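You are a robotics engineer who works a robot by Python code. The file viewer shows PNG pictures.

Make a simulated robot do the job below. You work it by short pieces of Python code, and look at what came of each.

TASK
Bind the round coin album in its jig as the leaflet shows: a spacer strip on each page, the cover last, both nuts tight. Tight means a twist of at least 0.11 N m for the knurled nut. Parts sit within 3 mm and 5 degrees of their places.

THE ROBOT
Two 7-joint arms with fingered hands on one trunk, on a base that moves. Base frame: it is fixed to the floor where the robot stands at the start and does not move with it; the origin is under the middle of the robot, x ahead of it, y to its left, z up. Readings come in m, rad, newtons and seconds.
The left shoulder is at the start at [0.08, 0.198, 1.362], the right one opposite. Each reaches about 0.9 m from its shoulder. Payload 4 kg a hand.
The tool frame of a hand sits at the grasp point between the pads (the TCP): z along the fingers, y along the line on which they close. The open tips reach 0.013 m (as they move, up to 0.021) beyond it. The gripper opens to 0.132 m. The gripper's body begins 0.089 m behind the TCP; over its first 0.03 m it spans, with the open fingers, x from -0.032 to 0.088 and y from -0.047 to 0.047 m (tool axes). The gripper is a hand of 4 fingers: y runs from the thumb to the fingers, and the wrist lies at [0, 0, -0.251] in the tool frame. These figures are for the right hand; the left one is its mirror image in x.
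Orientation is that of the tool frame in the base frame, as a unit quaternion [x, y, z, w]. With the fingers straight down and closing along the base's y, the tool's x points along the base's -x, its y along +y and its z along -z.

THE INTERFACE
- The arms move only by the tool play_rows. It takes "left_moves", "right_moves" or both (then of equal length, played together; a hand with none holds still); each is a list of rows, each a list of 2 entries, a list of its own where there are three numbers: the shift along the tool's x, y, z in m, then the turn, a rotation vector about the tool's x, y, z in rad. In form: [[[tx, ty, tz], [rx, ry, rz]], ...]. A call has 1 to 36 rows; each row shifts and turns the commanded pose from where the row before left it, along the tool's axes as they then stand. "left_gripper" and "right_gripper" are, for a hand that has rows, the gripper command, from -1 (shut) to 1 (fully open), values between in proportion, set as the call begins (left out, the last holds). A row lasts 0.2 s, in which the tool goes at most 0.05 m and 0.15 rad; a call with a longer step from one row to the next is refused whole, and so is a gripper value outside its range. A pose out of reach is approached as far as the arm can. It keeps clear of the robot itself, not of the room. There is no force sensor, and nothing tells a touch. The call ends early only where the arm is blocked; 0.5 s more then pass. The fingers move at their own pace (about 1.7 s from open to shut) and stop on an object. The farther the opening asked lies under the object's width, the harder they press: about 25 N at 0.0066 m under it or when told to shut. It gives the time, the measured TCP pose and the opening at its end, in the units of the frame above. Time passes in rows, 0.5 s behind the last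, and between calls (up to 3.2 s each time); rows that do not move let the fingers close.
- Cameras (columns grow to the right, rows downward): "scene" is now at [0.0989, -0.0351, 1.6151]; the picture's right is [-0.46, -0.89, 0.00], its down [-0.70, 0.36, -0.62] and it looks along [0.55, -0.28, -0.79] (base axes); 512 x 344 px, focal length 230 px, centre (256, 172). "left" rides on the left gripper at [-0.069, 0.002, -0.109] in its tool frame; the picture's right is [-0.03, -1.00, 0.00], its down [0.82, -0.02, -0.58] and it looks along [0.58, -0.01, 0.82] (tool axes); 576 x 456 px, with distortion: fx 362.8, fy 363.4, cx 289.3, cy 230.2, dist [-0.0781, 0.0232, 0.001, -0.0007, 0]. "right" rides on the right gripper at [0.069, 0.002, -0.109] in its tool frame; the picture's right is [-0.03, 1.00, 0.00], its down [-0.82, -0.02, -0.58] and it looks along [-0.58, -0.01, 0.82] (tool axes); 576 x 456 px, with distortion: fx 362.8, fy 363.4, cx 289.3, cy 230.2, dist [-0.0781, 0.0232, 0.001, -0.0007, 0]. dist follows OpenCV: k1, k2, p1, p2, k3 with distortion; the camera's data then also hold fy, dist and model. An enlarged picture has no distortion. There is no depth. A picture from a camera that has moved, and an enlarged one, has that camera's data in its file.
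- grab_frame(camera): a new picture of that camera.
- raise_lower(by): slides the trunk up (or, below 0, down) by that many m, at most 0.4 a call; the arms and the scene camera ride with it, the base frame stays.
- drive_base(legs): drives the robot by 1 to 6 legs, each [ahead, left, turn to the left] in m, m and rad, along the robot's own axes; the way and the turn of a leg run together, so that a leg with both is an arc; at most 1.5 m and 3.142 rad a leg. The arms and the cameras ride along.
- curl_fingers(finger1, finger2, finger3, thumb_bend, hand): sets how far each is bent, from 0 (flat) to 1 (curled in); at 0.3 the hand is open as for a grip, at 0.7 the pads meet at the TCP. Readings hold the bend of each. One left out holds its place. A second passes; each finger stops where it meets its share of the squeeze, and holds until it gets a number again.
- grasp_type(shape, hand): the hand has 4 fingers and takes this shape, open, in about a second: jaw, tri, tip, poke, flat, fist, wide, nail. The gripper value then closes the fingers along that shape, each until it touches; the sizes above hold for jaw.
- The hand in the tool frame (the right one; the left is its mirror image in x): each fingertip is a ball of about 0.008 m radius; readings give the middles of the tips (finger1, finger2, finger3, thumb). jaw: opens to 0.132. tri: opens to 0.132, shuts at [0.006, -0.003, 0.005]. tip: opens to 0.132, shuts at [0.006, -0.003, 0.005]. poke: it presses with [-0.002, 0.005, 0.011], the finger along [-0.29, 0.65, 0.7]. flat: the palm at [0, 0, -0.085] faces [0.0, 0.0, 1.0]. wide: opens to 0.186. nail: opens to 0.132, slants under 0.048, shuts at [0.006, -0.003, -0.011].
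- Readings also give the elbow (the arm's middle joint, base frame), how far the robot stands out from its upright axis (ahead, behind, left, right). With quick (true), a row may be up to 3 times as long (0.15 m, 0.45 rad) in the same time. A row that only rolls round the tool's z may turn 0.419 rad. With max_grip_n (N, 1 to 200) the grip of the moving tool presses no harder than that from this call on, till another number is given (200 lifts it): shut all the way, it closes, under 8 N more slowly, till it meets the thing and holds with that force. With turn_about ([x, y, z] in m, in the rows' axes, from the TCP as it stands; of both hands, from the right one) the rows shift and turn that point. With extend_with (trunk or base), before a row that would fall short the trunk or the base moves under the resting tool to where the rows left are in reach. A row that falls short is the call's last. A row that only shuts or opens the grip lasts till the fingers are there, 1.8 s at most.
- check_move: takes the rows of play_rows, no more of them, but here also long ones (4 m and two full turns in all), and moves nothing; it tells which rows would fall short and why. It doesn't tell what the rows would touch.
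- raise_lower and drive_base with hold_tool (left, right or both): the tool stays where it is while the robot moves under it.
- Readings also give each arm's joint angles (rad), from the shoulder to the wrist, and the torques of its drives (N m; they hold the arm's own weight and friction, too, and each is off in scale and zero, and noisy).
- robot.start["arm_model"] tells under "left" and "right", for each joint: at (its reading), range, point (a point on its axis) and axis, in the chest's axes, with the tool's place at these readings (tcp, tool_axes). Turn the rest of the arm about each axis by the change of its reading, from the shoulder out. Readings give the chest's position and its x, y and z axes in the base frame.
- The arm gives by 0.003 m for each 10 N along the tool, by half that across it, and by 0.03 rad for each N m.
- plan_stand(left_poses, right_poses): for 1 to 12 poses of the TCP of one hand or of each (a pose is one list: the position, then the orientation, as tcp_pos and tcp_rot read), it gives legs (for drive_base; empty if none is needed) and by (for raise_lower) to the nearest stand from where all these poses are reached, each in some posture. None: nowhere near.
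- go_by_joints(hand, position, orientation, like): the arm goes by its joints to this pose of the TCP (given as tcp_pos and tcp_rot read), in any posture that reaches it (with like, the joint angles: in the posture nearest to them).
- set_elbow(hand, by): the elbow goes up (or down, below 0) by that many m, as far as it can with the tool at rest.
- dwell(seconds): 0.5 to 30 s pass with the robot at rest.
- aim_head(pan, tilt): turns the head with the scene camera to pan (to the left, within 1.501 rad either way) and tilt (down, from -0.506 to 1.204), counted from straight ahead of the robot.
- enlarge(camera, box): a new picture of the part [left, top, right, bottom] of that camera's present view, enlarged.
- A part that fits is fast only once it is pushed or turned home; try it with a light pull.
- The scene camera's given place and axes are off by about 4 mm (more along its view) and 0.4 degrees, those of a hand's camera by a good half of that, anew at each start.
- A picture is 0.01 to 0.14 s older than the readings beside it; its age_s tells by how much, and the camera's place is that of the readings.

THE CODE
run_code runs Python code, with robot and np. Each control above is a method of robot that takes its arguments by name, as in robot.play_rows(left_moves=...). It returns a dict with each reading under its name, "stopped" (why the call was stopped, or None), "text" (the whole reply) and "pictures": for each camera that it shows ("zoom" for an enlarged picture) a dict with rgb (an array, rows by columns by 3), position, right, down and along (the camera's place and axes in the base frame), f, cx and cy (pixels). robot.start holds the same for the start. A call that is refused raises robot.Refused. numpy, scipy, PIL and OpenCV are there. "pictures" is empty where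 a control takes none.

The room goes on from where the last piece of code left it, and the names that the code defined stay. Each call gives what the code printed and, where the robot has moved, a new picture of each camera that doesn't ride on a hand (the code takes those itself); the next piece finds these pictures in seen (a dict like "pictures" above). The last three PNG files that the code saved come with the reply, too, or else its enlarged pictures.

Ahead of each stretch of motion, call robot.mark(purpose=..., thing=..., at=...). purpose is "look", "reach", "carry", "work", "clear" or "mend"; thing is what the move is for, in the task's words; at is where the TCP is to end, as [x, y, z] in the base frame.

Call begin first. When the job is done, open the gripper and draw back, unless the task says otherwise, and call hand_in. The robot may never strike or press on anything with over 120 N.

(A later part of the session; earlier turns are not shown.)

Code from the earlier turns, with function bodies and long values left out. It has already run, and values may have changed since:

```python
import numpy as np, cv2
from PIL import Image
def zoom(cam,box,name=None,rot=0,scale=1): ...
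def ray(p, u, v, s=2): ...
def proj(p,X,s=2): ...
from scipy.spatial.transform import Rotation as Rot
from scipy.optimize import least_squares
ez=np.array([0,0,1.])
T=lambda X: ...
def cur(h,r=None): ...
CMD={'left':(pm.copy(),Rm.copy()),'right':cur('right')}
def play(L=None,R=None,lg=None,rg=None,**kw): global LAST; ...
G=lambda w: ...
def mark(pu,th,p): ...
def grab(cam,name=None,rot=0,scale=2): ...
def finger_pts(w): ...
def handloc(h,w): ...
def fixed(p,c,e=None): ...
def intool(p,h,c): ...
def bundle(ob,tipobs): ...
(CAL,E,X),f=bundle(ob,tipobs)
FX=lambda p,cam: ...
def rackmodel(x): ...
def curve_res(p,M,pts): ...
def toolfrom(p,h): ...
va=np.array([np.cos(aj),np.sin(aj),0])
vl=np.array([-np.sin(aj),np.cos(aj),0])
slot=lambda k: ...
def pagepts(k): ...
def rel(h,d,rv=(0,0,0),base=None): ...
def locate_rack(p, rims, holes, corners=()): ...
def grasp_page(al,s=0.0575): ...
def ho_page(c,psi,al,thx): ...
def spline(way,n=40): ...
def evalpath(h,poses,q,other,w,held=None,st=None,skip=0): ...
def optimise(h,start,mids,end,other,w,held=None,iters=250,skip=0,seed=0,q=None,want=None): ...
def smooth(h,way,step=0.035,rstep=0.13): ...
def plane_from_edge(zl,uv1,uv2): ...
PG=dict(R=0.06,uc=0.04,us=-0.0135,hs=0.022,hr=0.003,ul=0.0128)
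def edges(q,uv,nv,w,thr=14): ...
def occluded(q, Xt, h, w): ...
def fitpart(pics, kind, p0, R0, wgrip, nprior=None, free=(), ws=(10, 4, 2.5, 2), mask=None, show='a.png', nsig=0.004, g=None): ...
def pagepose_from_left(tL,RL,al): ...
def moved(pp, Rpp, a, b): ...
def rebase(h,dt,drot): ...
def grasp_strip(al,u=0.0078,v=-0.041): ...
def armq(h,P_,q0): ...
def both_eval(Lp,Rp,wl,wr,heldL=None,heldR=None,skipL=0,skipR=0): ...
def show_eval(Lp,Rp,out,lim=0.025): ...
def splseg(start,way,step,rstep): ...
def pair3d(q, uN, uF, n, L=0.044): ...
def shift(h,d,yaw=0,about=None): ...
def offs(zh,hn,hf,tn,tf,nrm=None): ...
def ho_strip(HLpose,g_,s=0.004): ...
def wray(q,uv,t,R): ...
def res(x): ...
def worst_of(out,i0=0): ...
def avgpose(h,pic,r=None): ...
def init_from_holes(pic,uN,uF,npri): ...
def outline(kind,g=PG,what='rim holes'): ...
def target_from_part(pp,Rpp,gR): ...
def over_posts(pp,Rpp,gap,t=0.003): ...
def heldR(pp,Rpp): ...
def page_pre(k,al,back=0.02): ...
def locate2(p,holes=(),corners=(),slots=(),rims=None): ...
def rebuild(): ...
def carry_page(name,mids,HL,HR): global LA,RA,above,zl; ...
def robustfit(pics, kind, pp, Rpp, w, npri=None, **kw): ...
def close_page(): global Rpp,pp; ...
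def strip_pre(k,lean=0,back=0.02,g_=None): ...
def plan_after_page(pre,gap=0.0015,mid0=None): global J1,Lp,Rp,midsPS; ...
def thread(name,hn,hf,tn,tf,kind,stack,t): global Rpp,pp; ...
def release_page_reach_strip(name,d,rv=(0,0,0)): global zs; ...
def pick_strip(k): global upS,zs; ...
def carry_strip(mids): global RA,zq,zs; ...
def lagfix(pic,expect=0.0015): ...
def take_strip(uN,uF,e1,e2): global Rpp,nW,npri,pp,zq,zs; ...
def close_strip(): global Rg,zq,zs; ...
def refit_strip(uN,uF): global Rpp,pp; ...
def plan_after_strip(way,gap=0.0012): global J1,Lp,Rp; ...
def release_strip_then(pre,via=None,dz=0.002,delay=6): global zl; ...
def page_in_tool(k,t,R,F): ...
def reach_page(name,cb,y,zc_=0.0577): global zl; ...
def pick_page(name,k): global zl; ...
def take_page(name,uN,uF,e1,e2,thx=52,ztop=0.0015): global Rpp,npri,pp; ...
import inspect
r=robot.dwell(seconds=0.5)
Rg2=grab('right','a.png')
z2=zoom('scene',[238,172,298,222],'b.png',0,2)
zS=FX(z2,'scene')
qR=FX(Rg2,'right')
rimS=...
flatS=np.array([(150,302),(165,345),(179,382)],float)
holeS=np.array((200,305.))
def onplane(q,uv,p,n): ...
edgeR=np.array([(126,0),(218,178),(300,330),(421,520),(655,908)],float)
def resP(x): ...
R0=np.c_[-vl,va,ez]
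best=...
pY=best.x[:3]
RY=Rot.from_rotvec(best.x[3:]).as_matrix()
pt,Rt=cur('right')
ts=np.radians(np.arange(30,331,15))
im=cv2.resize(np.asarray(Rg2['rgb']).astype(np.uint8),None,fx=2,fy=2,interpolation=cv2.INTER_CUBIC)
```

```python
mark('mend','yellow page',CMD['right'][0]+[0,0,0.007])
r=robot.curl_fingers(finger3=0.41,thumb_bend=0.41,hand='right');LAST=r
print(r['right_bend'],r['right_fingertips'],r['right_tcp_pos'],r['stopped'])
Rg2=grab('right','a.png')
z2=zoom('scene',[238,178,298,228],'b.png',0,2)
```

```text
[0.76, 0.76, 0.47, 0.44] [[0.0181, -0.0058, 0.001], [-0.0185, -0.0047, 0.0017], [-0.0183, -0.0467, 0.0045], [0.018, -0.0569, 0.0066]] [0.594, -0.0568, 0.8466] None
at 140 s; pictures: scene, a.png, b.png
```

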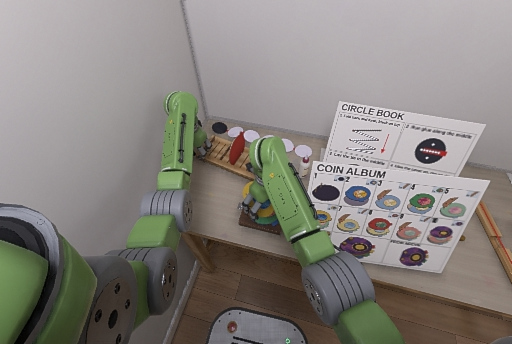

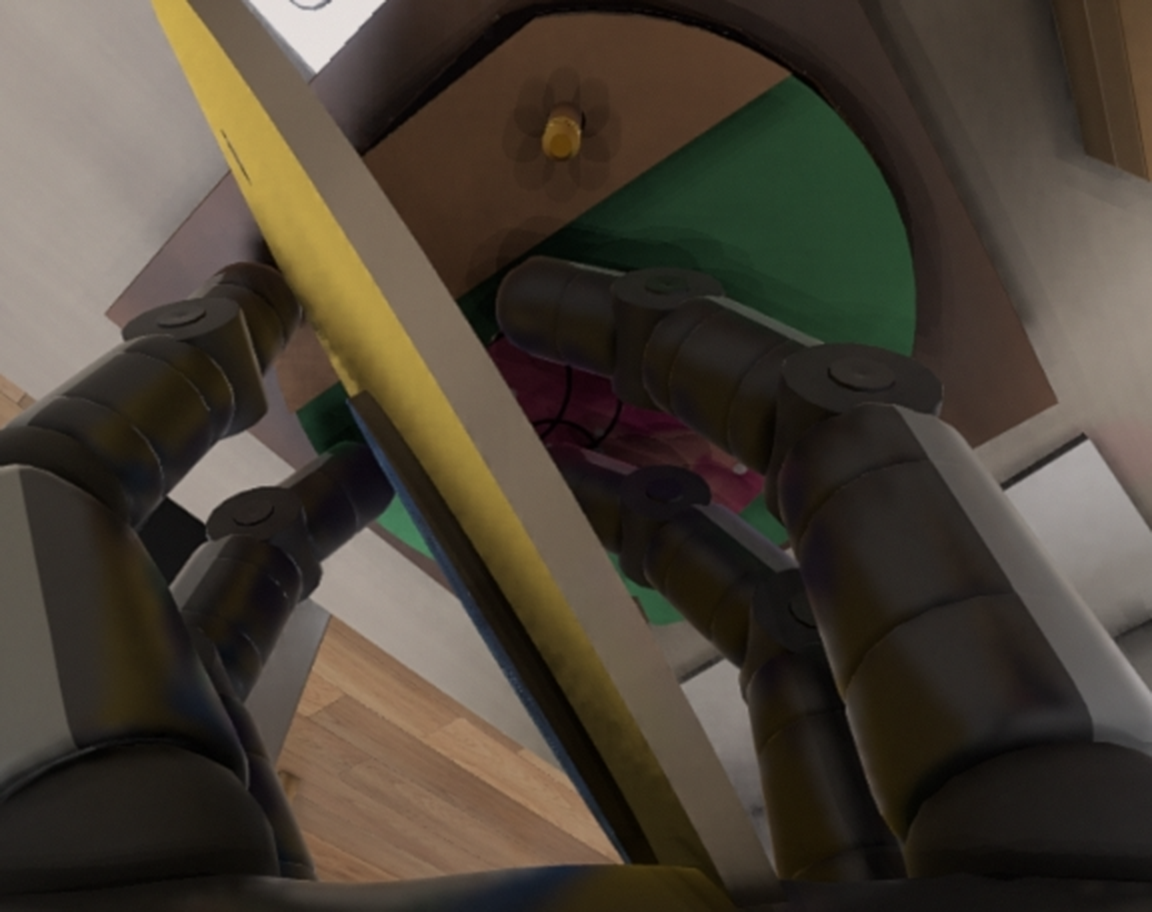

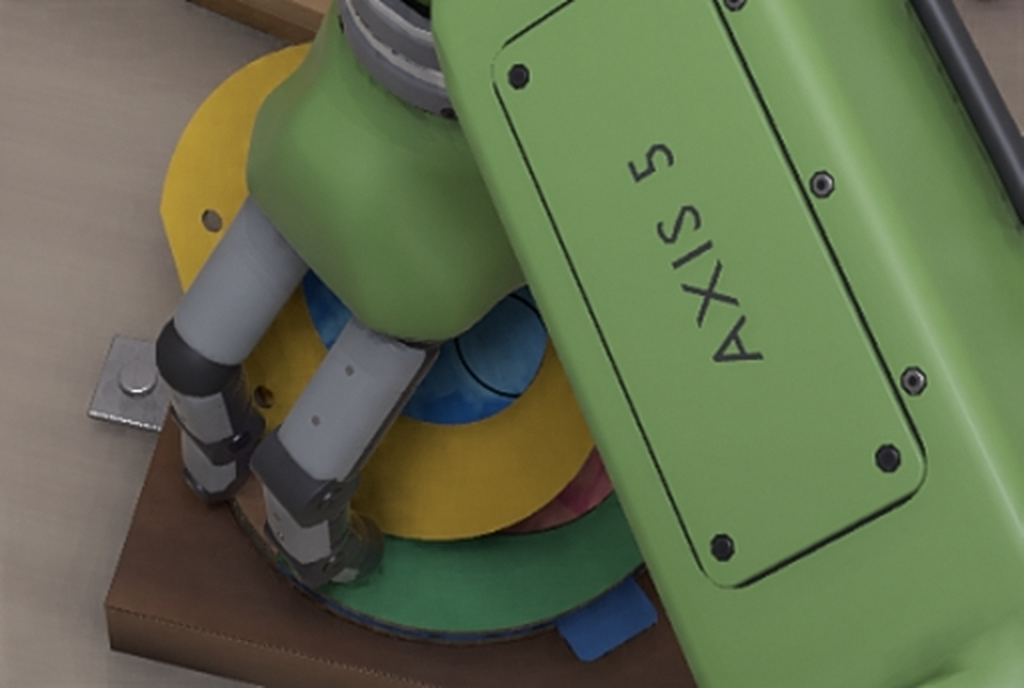

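```python
z2=zoom('scene',[238,178,298,228],'b.png',0,2)
z3=zoom('scene',[243,198,273,222],'c.png',0,2)
Rg2=grab('right','a.png')
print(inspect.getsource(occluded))
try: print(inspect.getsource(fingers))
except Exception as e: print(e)
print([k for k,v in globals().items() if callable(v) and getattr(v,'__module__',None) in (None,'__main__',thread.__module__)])
```

```text
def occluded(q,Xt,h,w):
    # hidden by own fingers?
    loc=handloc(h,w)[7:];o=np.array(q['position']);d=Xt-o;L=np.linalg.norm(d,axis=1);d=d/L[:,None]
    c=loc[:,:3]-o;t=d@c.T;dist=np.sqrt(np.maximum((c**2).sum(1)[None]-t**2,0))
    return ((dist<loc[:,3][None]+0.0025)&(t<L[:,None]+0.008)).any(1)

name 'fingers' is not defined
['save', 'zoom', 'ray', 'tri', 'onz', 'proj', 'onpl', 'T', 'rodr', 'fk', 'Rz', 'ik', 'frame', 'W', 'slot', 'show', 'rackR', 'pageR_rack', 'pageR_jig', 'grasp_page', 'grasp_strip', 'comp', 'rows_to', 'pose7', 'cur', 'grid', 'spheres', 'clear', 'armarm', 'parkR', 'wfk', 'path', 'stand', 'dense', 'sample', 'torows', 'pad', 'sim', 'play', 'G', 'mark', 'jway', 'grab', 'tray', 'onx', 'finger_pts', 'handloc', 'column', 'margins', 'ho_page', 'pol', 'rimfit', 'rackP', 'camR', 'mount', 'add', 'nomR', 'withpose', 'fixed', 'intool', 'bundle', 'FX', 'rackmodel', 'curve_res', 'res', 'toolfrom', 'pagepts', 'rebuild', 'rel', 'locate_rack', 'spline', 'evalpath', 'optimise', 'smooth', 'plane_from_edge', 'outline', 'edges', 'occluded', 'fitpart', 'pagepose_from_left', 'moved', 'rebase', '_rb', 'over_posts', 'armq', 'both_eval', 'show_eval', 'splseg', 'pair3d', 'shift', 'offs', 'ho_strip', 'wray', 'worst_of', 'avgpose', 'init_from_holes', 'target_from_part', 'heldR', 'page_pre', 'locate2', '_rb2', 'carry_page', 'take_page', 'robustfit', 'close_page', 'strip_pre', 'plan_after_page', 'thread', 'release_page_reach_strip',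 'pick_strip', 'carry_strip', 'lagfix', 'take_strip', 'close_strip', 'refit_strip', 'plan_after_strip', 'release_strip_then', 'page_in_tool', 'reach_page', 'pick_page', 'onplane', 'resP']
at 140 s; pictures: b.png, c.png, a.png
```

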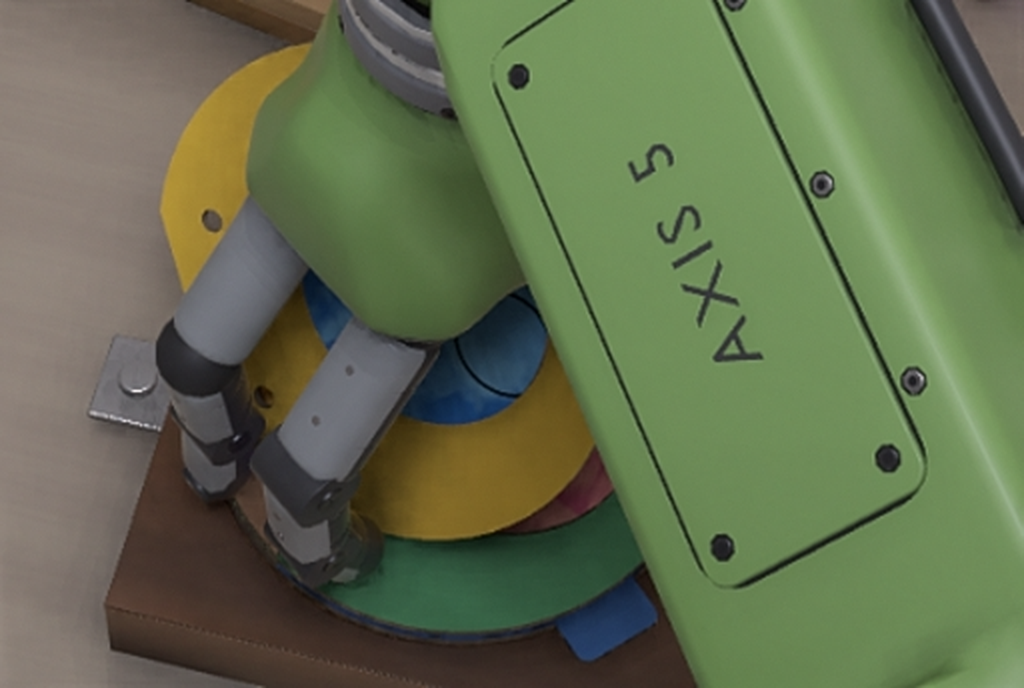

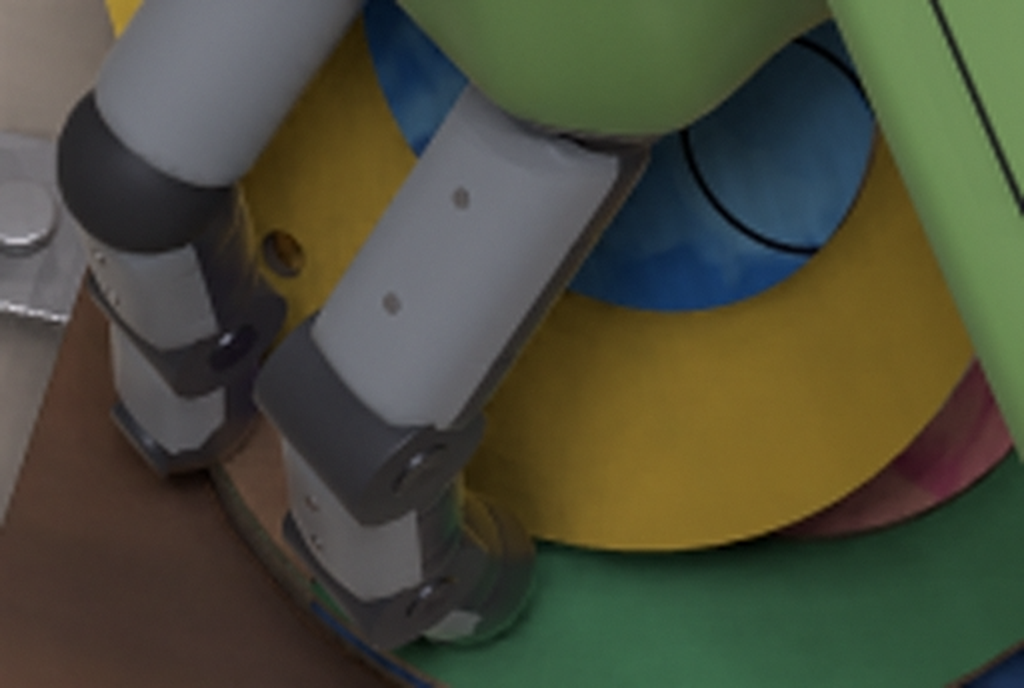

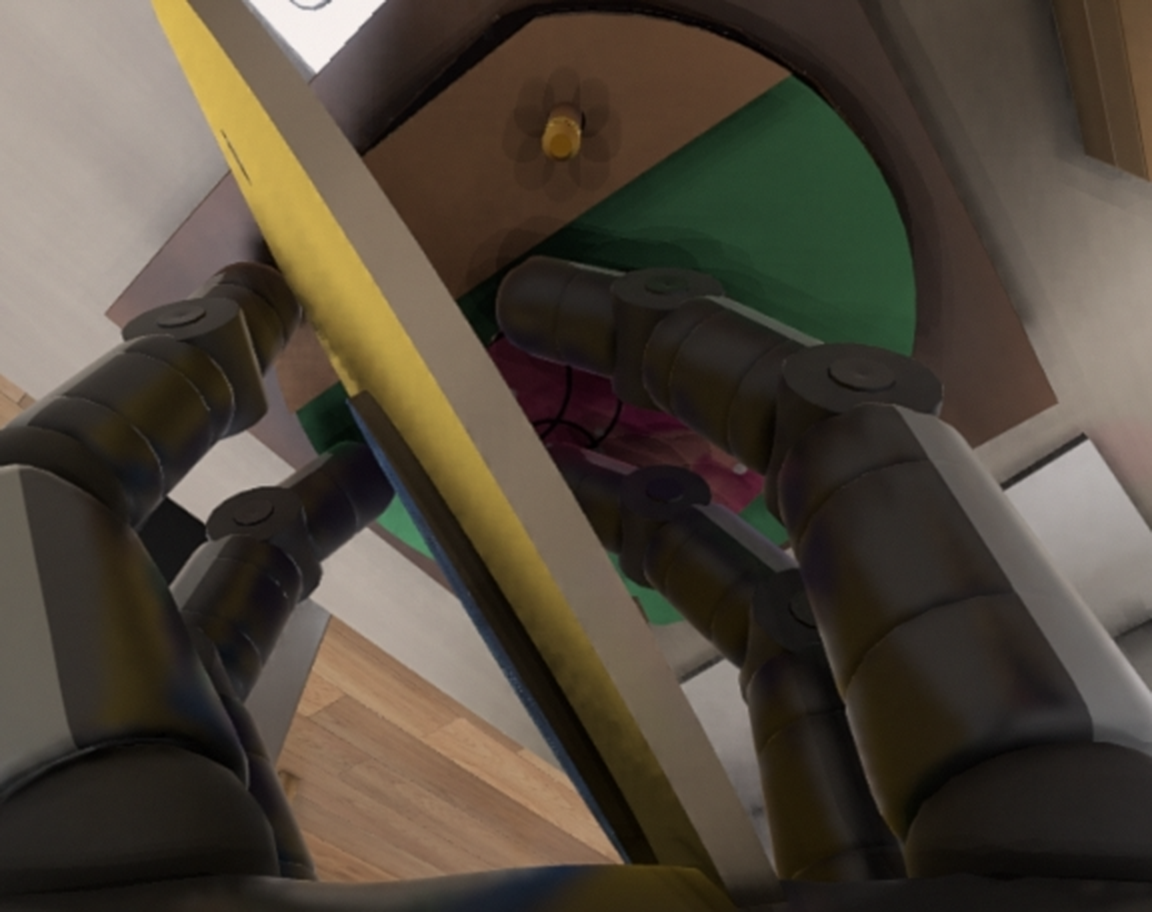

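```python
def fitpose(obs,p0,R0,show=None):
    # obs: list of (q,kind,uv); kinds: rim, flat, hN, hF, edge(s)
    def res(x):
        p=x[:3];R=Rot.from_rotvec(x[3:]).as_matrix();e=[]
        ts=np.linspace(0.451,2*np.pi-0.451,700);rim=np.c_[0.04-0.06*np.cos(ts),0.06*np.sin(ts),0*ts];fl=np.c_[np.full(200,-0.014),np.linspace(-0.026,0.026,200),np.zeros(200)]
        for q,k,uv in obs:
            uv=np.array(uv,float)
            if k in('hN','hF'):
                Xp=p+R@[0,0.022*(1 if k=='hF' else -1),0];sc=np.linalg.norm(Xp-q['position'])/q['f']/2*1e3;e+=list((proj(q,Xp,2)[0]-uv)*sc)
            else:
                P=(fl if k=='flat' else rim)-([0,0,0.0025] if k=='rimb' else 0*ez);Xp=p+P@R.T
                ok=(Xp-q['position'])@q['along']>0.005;Xp=Xp[ok];U=proj(q,Xp,2);i=np.argmin(np.linalg.norm(U-uv,axis=1));i=min(i,len(U)-2);t=U[i+1]-U[i];t/=np.linalg.norm(t)
                e.append(((uv-U[i])@[-t[1],t[0]])*np.linalg.norm(Xp[i]-q['position'])/q['f']/2*1e3)
        return np.array(e)
    f=least_squares(res,np.r_[p0,Rot.from_matrix(R0).as_rotvec()],x_scale=[.001]*3+[.01]*3,diff_step=1e-4);print('res',np.round(f.fun,1))
    return f.x[:3],Rot.from_rotvec(f.x[3:]).as_matrix()
def report(pY,RY):
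    pt,Rt=cur('right')
    print('origin',pY,'centre T',T(pY+RY[:,0]*0.04),'tilt',np.degrees(np.arccos(RY[2,2])),'normal tool',Rt.T@RY[:,2])
    for t in np.radians(np.arange(30,331,30)):
        X_=pY+RY@np.array([0.04-0.06*np.cos(t),0.06*np.sin(t),-0.00125]);print(int(round(np.degrees(t))),'T',np.round(T(X_),4),'tool',np.round(Rt.T@(X_-pt),4))
    for k in('tN','tF'):print(k,'in page frame',np.round(RY.T@(np.r_[X[k][:2],0.853]-pY),4))
zS=FX(z2,'scene');qR=FX(Rg2,'right')
obs=[(zS,'hF',(211,221)),(zS,'hN',(264,397)),(qR,'hF',(236,156))]+[(zS,'rim',u) for u in[(305,45),(265,57),(215,90),(180,135),(163,185),(385,535),(440,541),(500,532),(555,500),(592,450)]]+[(zS,'flat',u) for u in[(163,225),(180,285)]]
obs+=[(qR,'rim',u) for u in[(200,40),(330,195),(480,425),(600,660)]]+[(qR,'rimb',u) for u in[(305,77),(455,300),(625,575),(760,850)]]
pY,RY=fitpose(obs,pY,RY);report(pY,RY)
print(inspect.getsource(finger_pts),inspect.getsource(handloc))
```

```text
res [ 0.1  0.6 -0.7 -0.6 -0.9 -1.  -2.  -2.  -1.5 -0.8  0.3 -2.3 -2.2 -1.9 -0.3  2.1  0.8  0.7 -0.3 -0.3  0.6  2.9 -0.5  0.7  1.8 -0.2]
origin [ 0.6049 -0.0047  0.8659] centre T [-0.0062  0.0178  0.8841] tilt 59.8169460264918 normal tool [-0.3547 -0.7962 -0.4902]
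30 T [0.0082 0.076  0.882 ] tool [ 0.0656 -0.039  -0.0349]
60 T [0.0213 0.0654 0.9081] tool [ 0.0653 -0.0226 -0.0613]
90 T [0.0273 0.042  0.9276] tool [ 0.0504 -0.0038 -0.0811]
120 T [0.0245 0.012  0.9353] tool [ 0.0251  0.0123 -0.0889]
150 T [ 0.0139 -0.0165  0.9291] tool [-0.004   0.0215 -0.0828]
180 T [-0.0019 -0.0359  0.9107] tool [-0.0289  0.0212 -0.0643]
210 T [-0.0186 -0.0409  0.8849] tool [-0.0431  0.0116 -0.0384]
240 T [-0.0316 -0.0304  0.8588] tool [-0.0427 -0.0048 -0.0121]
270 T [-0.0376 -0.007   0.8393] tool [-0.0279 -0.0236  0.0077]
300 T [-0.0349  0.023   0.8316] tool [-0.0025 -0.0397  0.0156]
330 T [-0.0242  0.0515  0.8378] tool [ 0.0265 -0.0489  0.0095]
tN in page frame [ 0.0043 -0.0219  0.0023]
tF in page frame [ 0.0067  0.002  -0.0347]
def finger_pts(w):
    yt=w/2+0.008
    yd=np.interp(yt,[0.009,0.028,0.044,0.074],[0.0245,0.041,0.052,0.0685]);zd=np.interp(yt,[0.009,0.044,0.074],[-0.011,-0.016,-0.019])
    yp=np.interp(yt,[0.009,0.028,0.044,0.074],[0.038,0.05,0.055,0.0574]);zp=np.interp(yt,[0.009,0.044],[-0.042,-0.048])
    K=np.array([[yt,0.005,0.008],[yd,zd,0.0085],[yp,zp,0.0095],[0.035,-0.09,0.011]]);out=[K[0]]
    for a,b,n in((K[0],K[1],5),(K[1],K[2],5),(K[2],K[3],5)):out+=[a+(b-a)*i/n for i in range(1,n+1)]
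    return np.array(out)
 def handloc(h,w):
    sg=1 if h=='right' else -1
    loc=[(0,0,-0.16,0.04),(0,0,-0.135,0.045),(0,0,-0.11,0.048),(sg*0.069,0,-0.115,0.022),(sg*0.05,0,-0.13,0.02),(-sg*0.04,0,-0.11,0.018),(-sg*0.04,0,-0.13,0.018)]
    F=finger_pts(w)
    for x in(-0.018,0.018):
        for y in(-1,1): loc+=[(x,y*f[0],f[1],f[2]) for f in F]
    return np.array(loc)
at 140 s; pictures: none, as the robot has not moved
```

```python
p0,R0=CMD['right']
mark('mend','yellow page',p0+[0,0,0.009])
r=play(None,[(p0+[0,0,0.005],R0),(p0+[0,0,0.009],R0)])
print(r['right_bend'],r['right_fingertips'])
r=robot.curl_fingers(finger1=0.58,finger2=0.58,finger3=0.37,thumb_bend=0.37,hand='right');LAST=r
print(r['right_bend'],r['right_fingertips'],r['right_tcp_pos'],r['stopped'])
Rg2=grab('right','a.png')
z2=zoom('scene',[238,178,298,228],'b.png',0,2)
```

```text
right T [-0.0012  0.0001  0.8513] err mm [ 0.4 -0.5  1.8] deg [ 0.02 -0.04 -0.22] w 0.0371 q [-0.585, -0.065, 1.258, 0.6, 2.328, 2.26, -2.662]
t 140.7 chest [0.1323, 0.0163, 1.2672]
[0.76, 0.76, 0.42, 0.43] [[0.0181, -0.0058, 0.001], [-0.0178, -0.0048, 0.0009], [-0.0178, -0.0534, 0.0052], [0.0193, -0.059, 0.0052]]
[0.73, 0.72, 0.38, 0.38] [[0.0185, 0.0012, 0.001], [-0.0177, 0.0058, 0.0014], [-0.0174, -0.0608, 0.0046], [0.0187, -0.0676, 0.0052]] [0.5947, -0.0573, 0.8512] None
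at 142 s; pictures: scene, a.png, b.png
```

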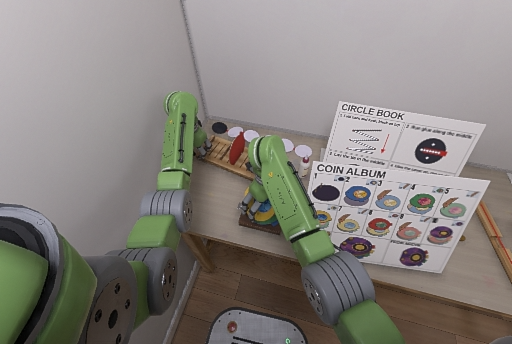

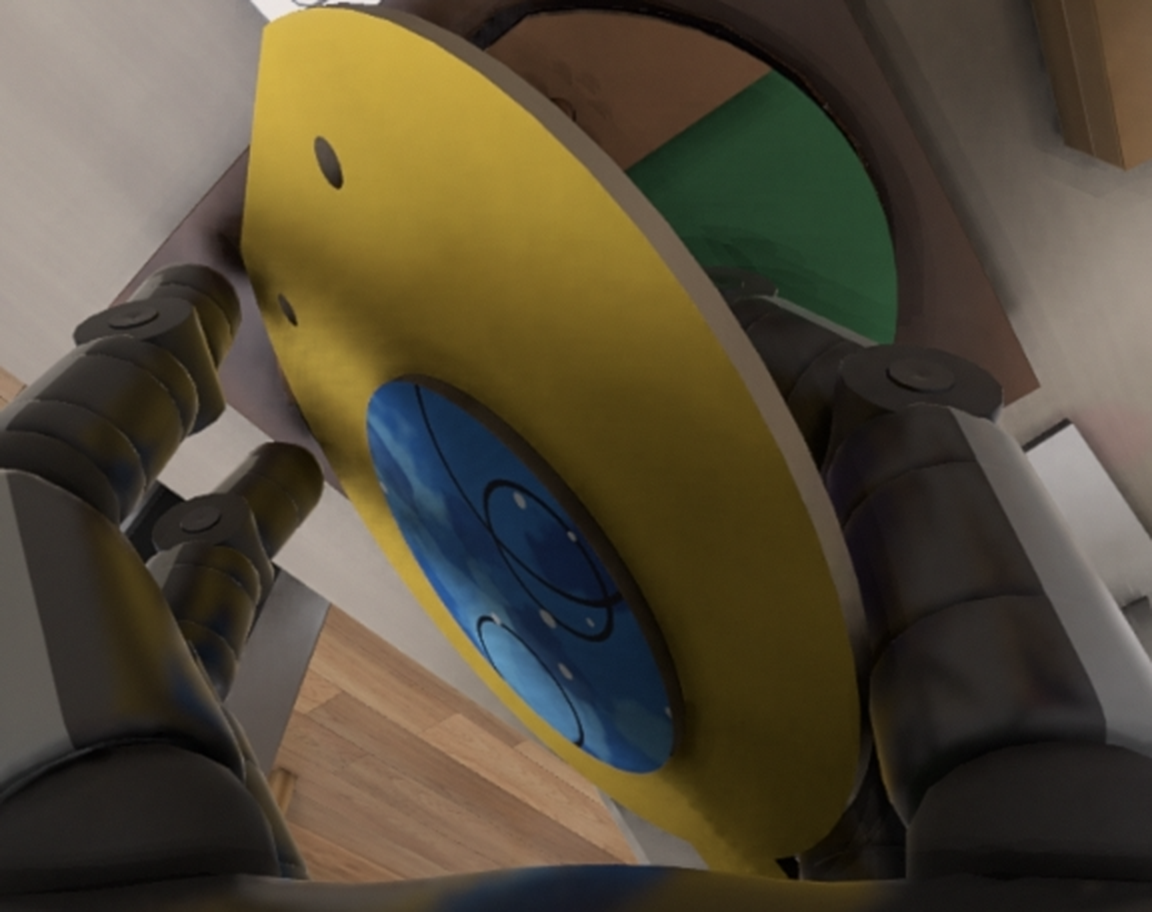

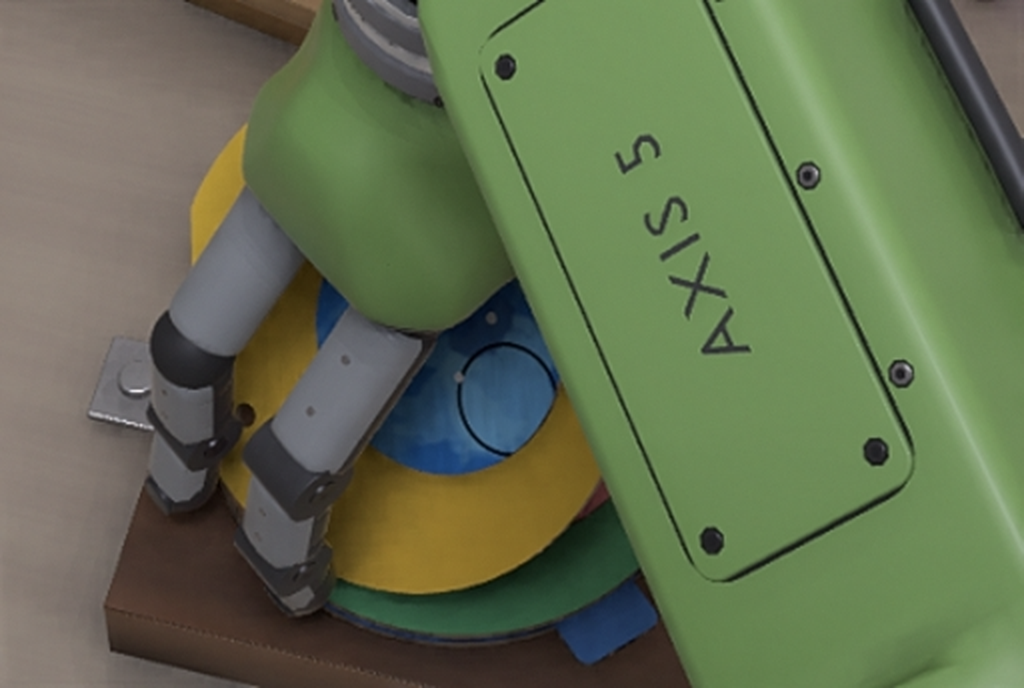

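```python
r=robot.dwell(seconds=0.5);LAST=r
print(r['time'],r['right_bend'],r['right_fingertips'],r['right_tcp_pos'])
Rg2=grab('right','a.png')
z2=zoom('scene',[238,182,298,232],'b.png',0,2)
```

```text
142.5 [0.71, 0.69, 0.37, 0.38] [[0.0173, 0.0077, 0.0035], [-0.0177, 0.0099, 0.0034], [-0.0181, -0.0619, 0.0053], [0.0187, -0.0676, 0.0052]] [0.5947, -0.0573, 0.8511]
at 143 s; pictures: scene, a.png, b.png
```

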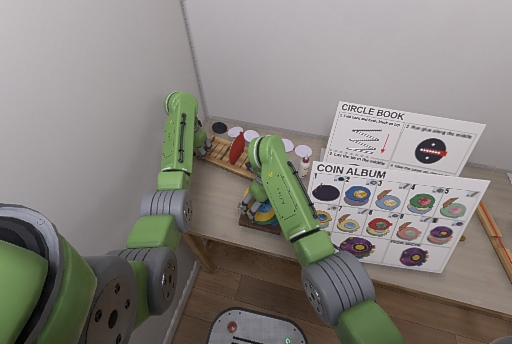

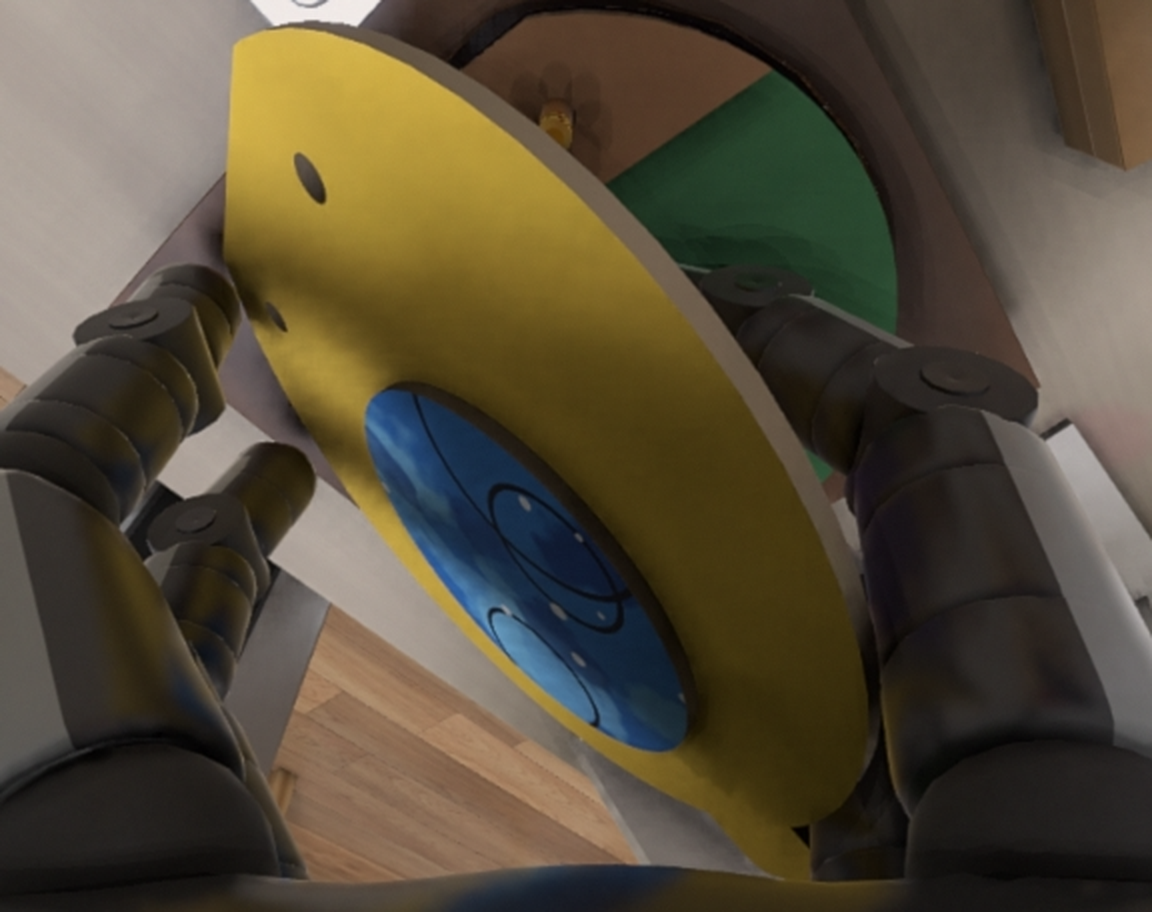

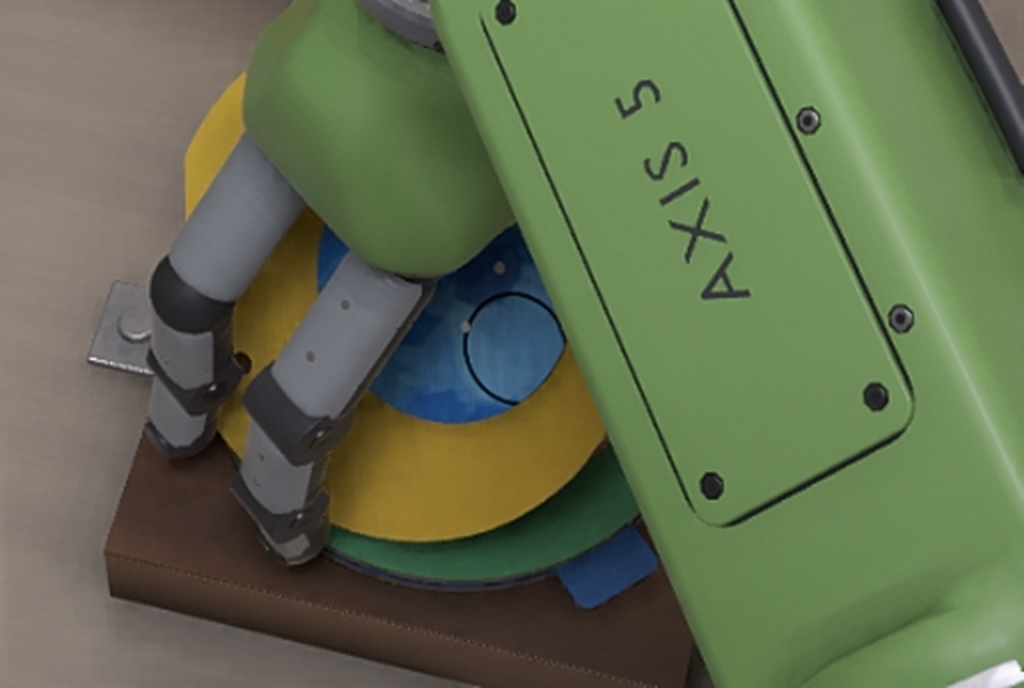

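```python
zS=FX(z2,'scene');qR=FX(Rg2,'right')
obs=[(zS,'hN',(243,364)),(qR,'hF',(310,178)),(qR,'hN',(275,316))]+[(zS,'rim',u) for u in[(243,74),(205,118),(335,528),(400,542),(470,537),(540,510),(603,445)]]+[(zS,'flat',u) for u in[(185,170),(186,215)]]
obs+=[(qR,'rim',u) for u in[(285,28),(400,65),(550,175),(700,340),(800,510),(865,700),(320,452),(420,583),(580,735)]]+[(qR,'flat',u) for u in[(232,70),(226,230)]]
pY,RY=fitpose(obs,pY,RY);report(pY,RY)
def overlay(q,raw,pY,RY,name):
    im=cv2.resize(np.asarray(raw['rgb']).astype(np.uint8),None,fx=2,fy=2,interpolation=cv2.INTER_CUBIC)
    for u in proj(q,pY+outline('page')[0]@RY.T,2):
        if abs(u).max()<3000: cv2.circle(im,(int(u[0]),int(u[1])),2,(255,0,0),-1)
    Image.fromarray(im).save(name)
overlay(qR,Rg2,pY,RY,'a.png');overlay(zS,z2,pY,RY,'b.png')
for uv in[(700,808),(770,872),(795,828)]:
    u=RY.T@(onplane(qR,uv,pY,RY[:,2])-pY);print('tab',u,np.degrees(np.arctan2(u[1],0.04-u[0])),np.hypot(u[1],0.04-u[0]))
```

```text
res [-0.4  0.4  0.   0.2  0.2 -0.  -0.3 -0.4 -0.4  0.1  0.2 -0.6 -0.4 -0.2 -0.1 -0.2  0.   0.  -0.1  0.2  0.  -0.4 -0.1  0.2  0.1  0.5]
origin [ 0.601  -0.0052  0.8653] centre T [-0.013   0.014   0.8792] tilt 45.359849822342014 normal tool [-0.1878 -0.6906 -0.6984]
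30 T [0.0119 0.0686 0.8789] tool [ 0.0616 -0.0322 -0.0281]
60 T [0.0279 0.0527 0.9002] tool [ 0.0587 -0.0098 -0.0494]
90 T [0.0332 0.0262 0.9156] tool [ 0.041   0.0106 -0.0648]
120 T [ 0.0263 -0.0036  0.921 ] tool [ 0.0132  0.0235 -0.0701]
150 T [ 0.0091 -0.0287  0.915 ] tool [-0.0171  0.0255 -0.0639]
180 T [-0.0138 -0.0425  0.8992] tool [-0.042   0.016  -0.0479]
210 T [-0.0362 -0.0413  0.8778] tool [-0.0547 -0.0024 -0.0263]
240 T [-0.0522 -0.0253  0.8565] tool [-0.0518 -0.0247 -0.005 ]
270 T [-0.0575  0.0011  0.8411] tool [-0.0341 -0.0451  0.0104]
300 T [-0.0506  0.0309  0.8357] tool [-0.0063 -0.058   0.0157]
330 T [-0.0335  0.0561  0.8416] tool [ 0.024  -0.06    0.0095]
tN in page frame [ 0.0058 -0.0174 -0.005 ]
tF in page frame [ 0.0046  0.016  -0.0339]
tab [ 0.0998  0.0011 -0.    ] 178.94857217080158 0.059858316887634155
tab [ 0.1105  0.009  -0.    ] 172.75067174787864 0.07107586827219853
tab [ 0.0945  0.0257 -0.    ] 154.80052659545294 0.06026726946947817
at 143 s; pictures: a.png, b.png
```

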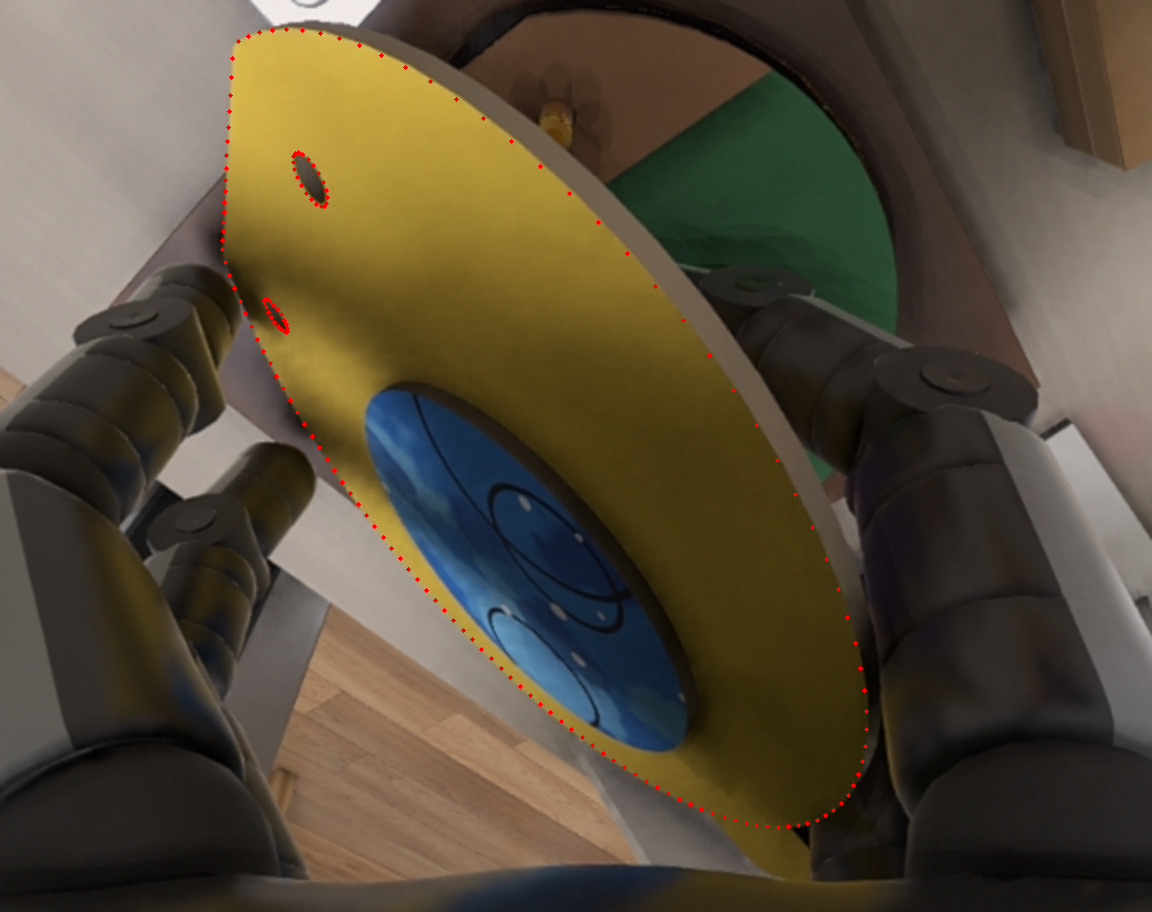

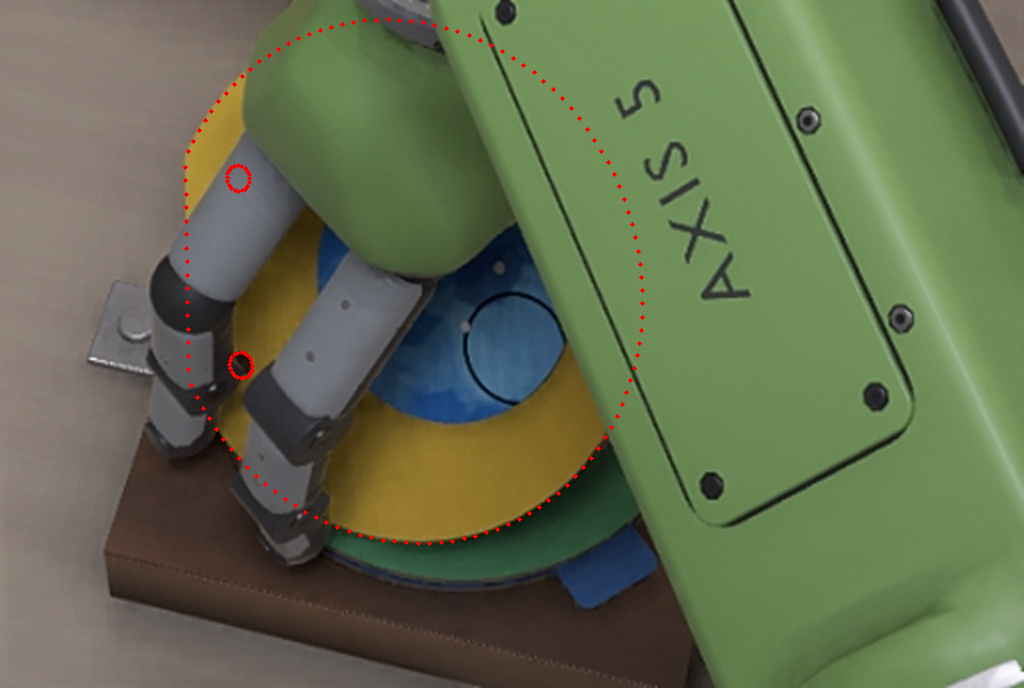

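```python
p0,R0=CMD['right']
r=play(None,[(p0,R0)]*3,rg=G(0.114))
print(r['right_bend'],r['right_fingertips'])
Rg2=grab('right','a.png')
z2=zoom('scene',[238,182,298,232],'b.png',0,2)
```

```text
right T [-0.001   0.0003  0.8512] err mm [ 0.6 -0.4  1.7] deg [ 0.02 -0.04 -0.22] w 0.1137 q [-0.585, -0.065, 1.258, 0.6, 2.33, 2.26, -2.662]
t 144.1 chest [0.1325, 0.0164, 1.2672]
[0.36, 0.36, 0.35, 0.36] [[0.0178, 0.0651, 0.005], [-0.0179, 0.064, 0.006], [-0.0179, -0.0653, 0.0048], [0.0188, -0.0648, 0.0052]]
at 144 s; pictures: scene, a.png, b.png
```

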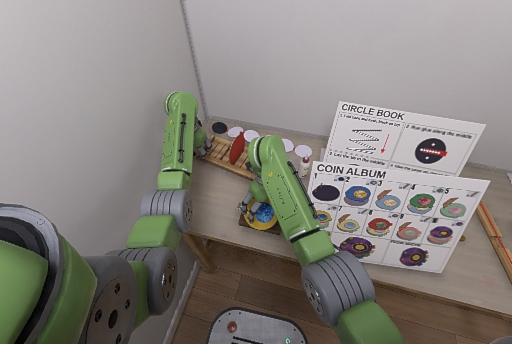

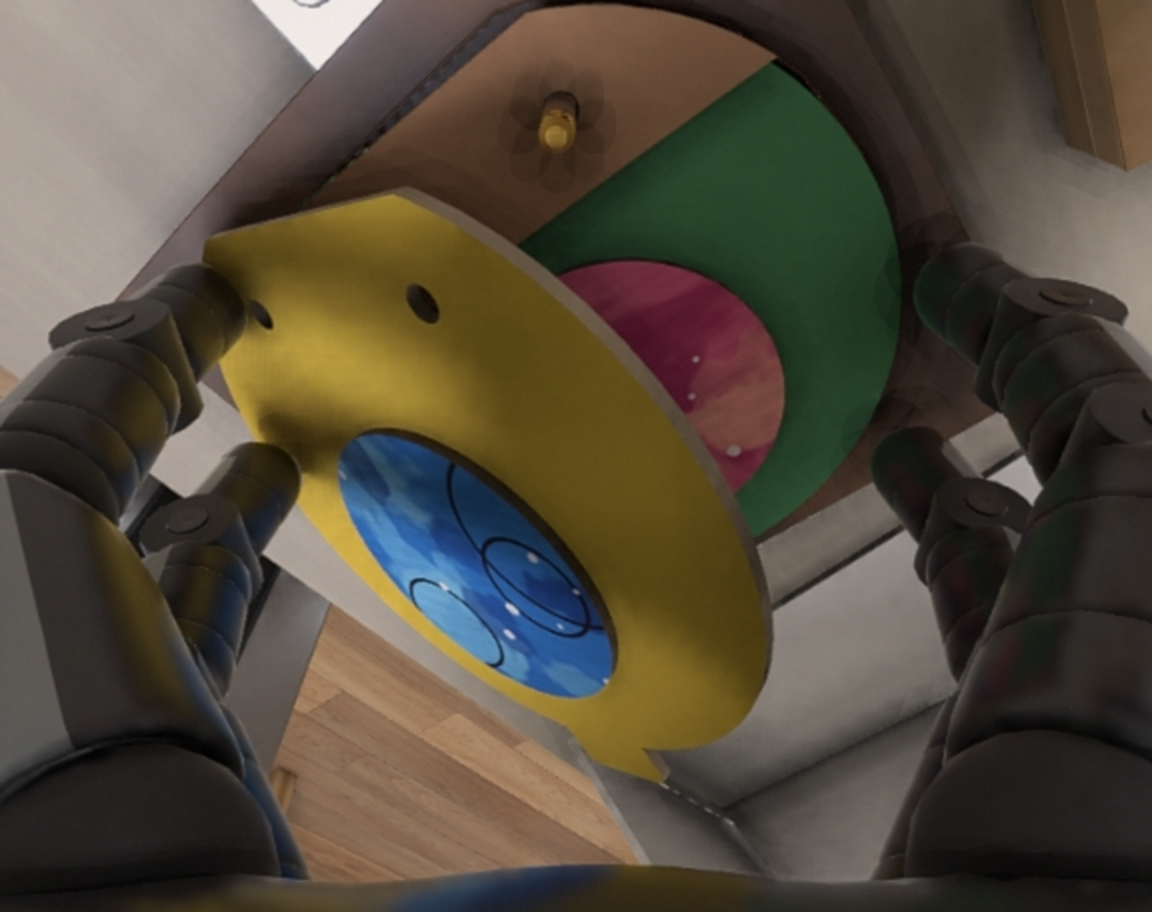

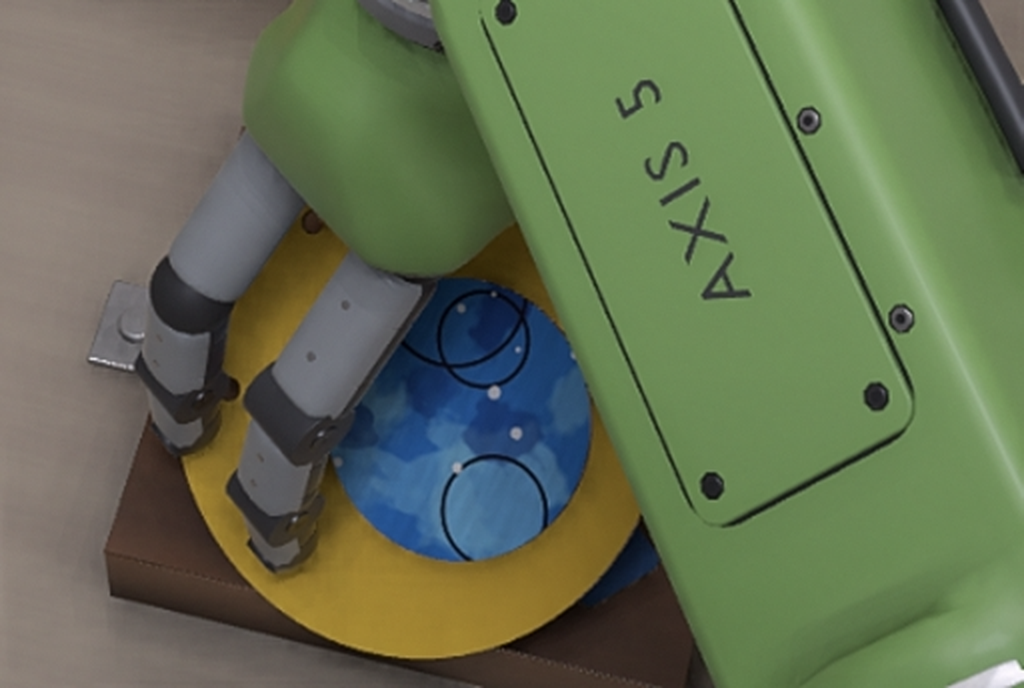

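```python
Rg2=grab('right','a.png')
z2=zoom('scene',[232,190,297,244],'b.png',0,2)
print(robot.grab_frame(camera='left').keys())
```

```text
dict_keys(['stopped', 'text', 'taken', 'pictures'])
at 144 s; pictures: a.png, b.png
```

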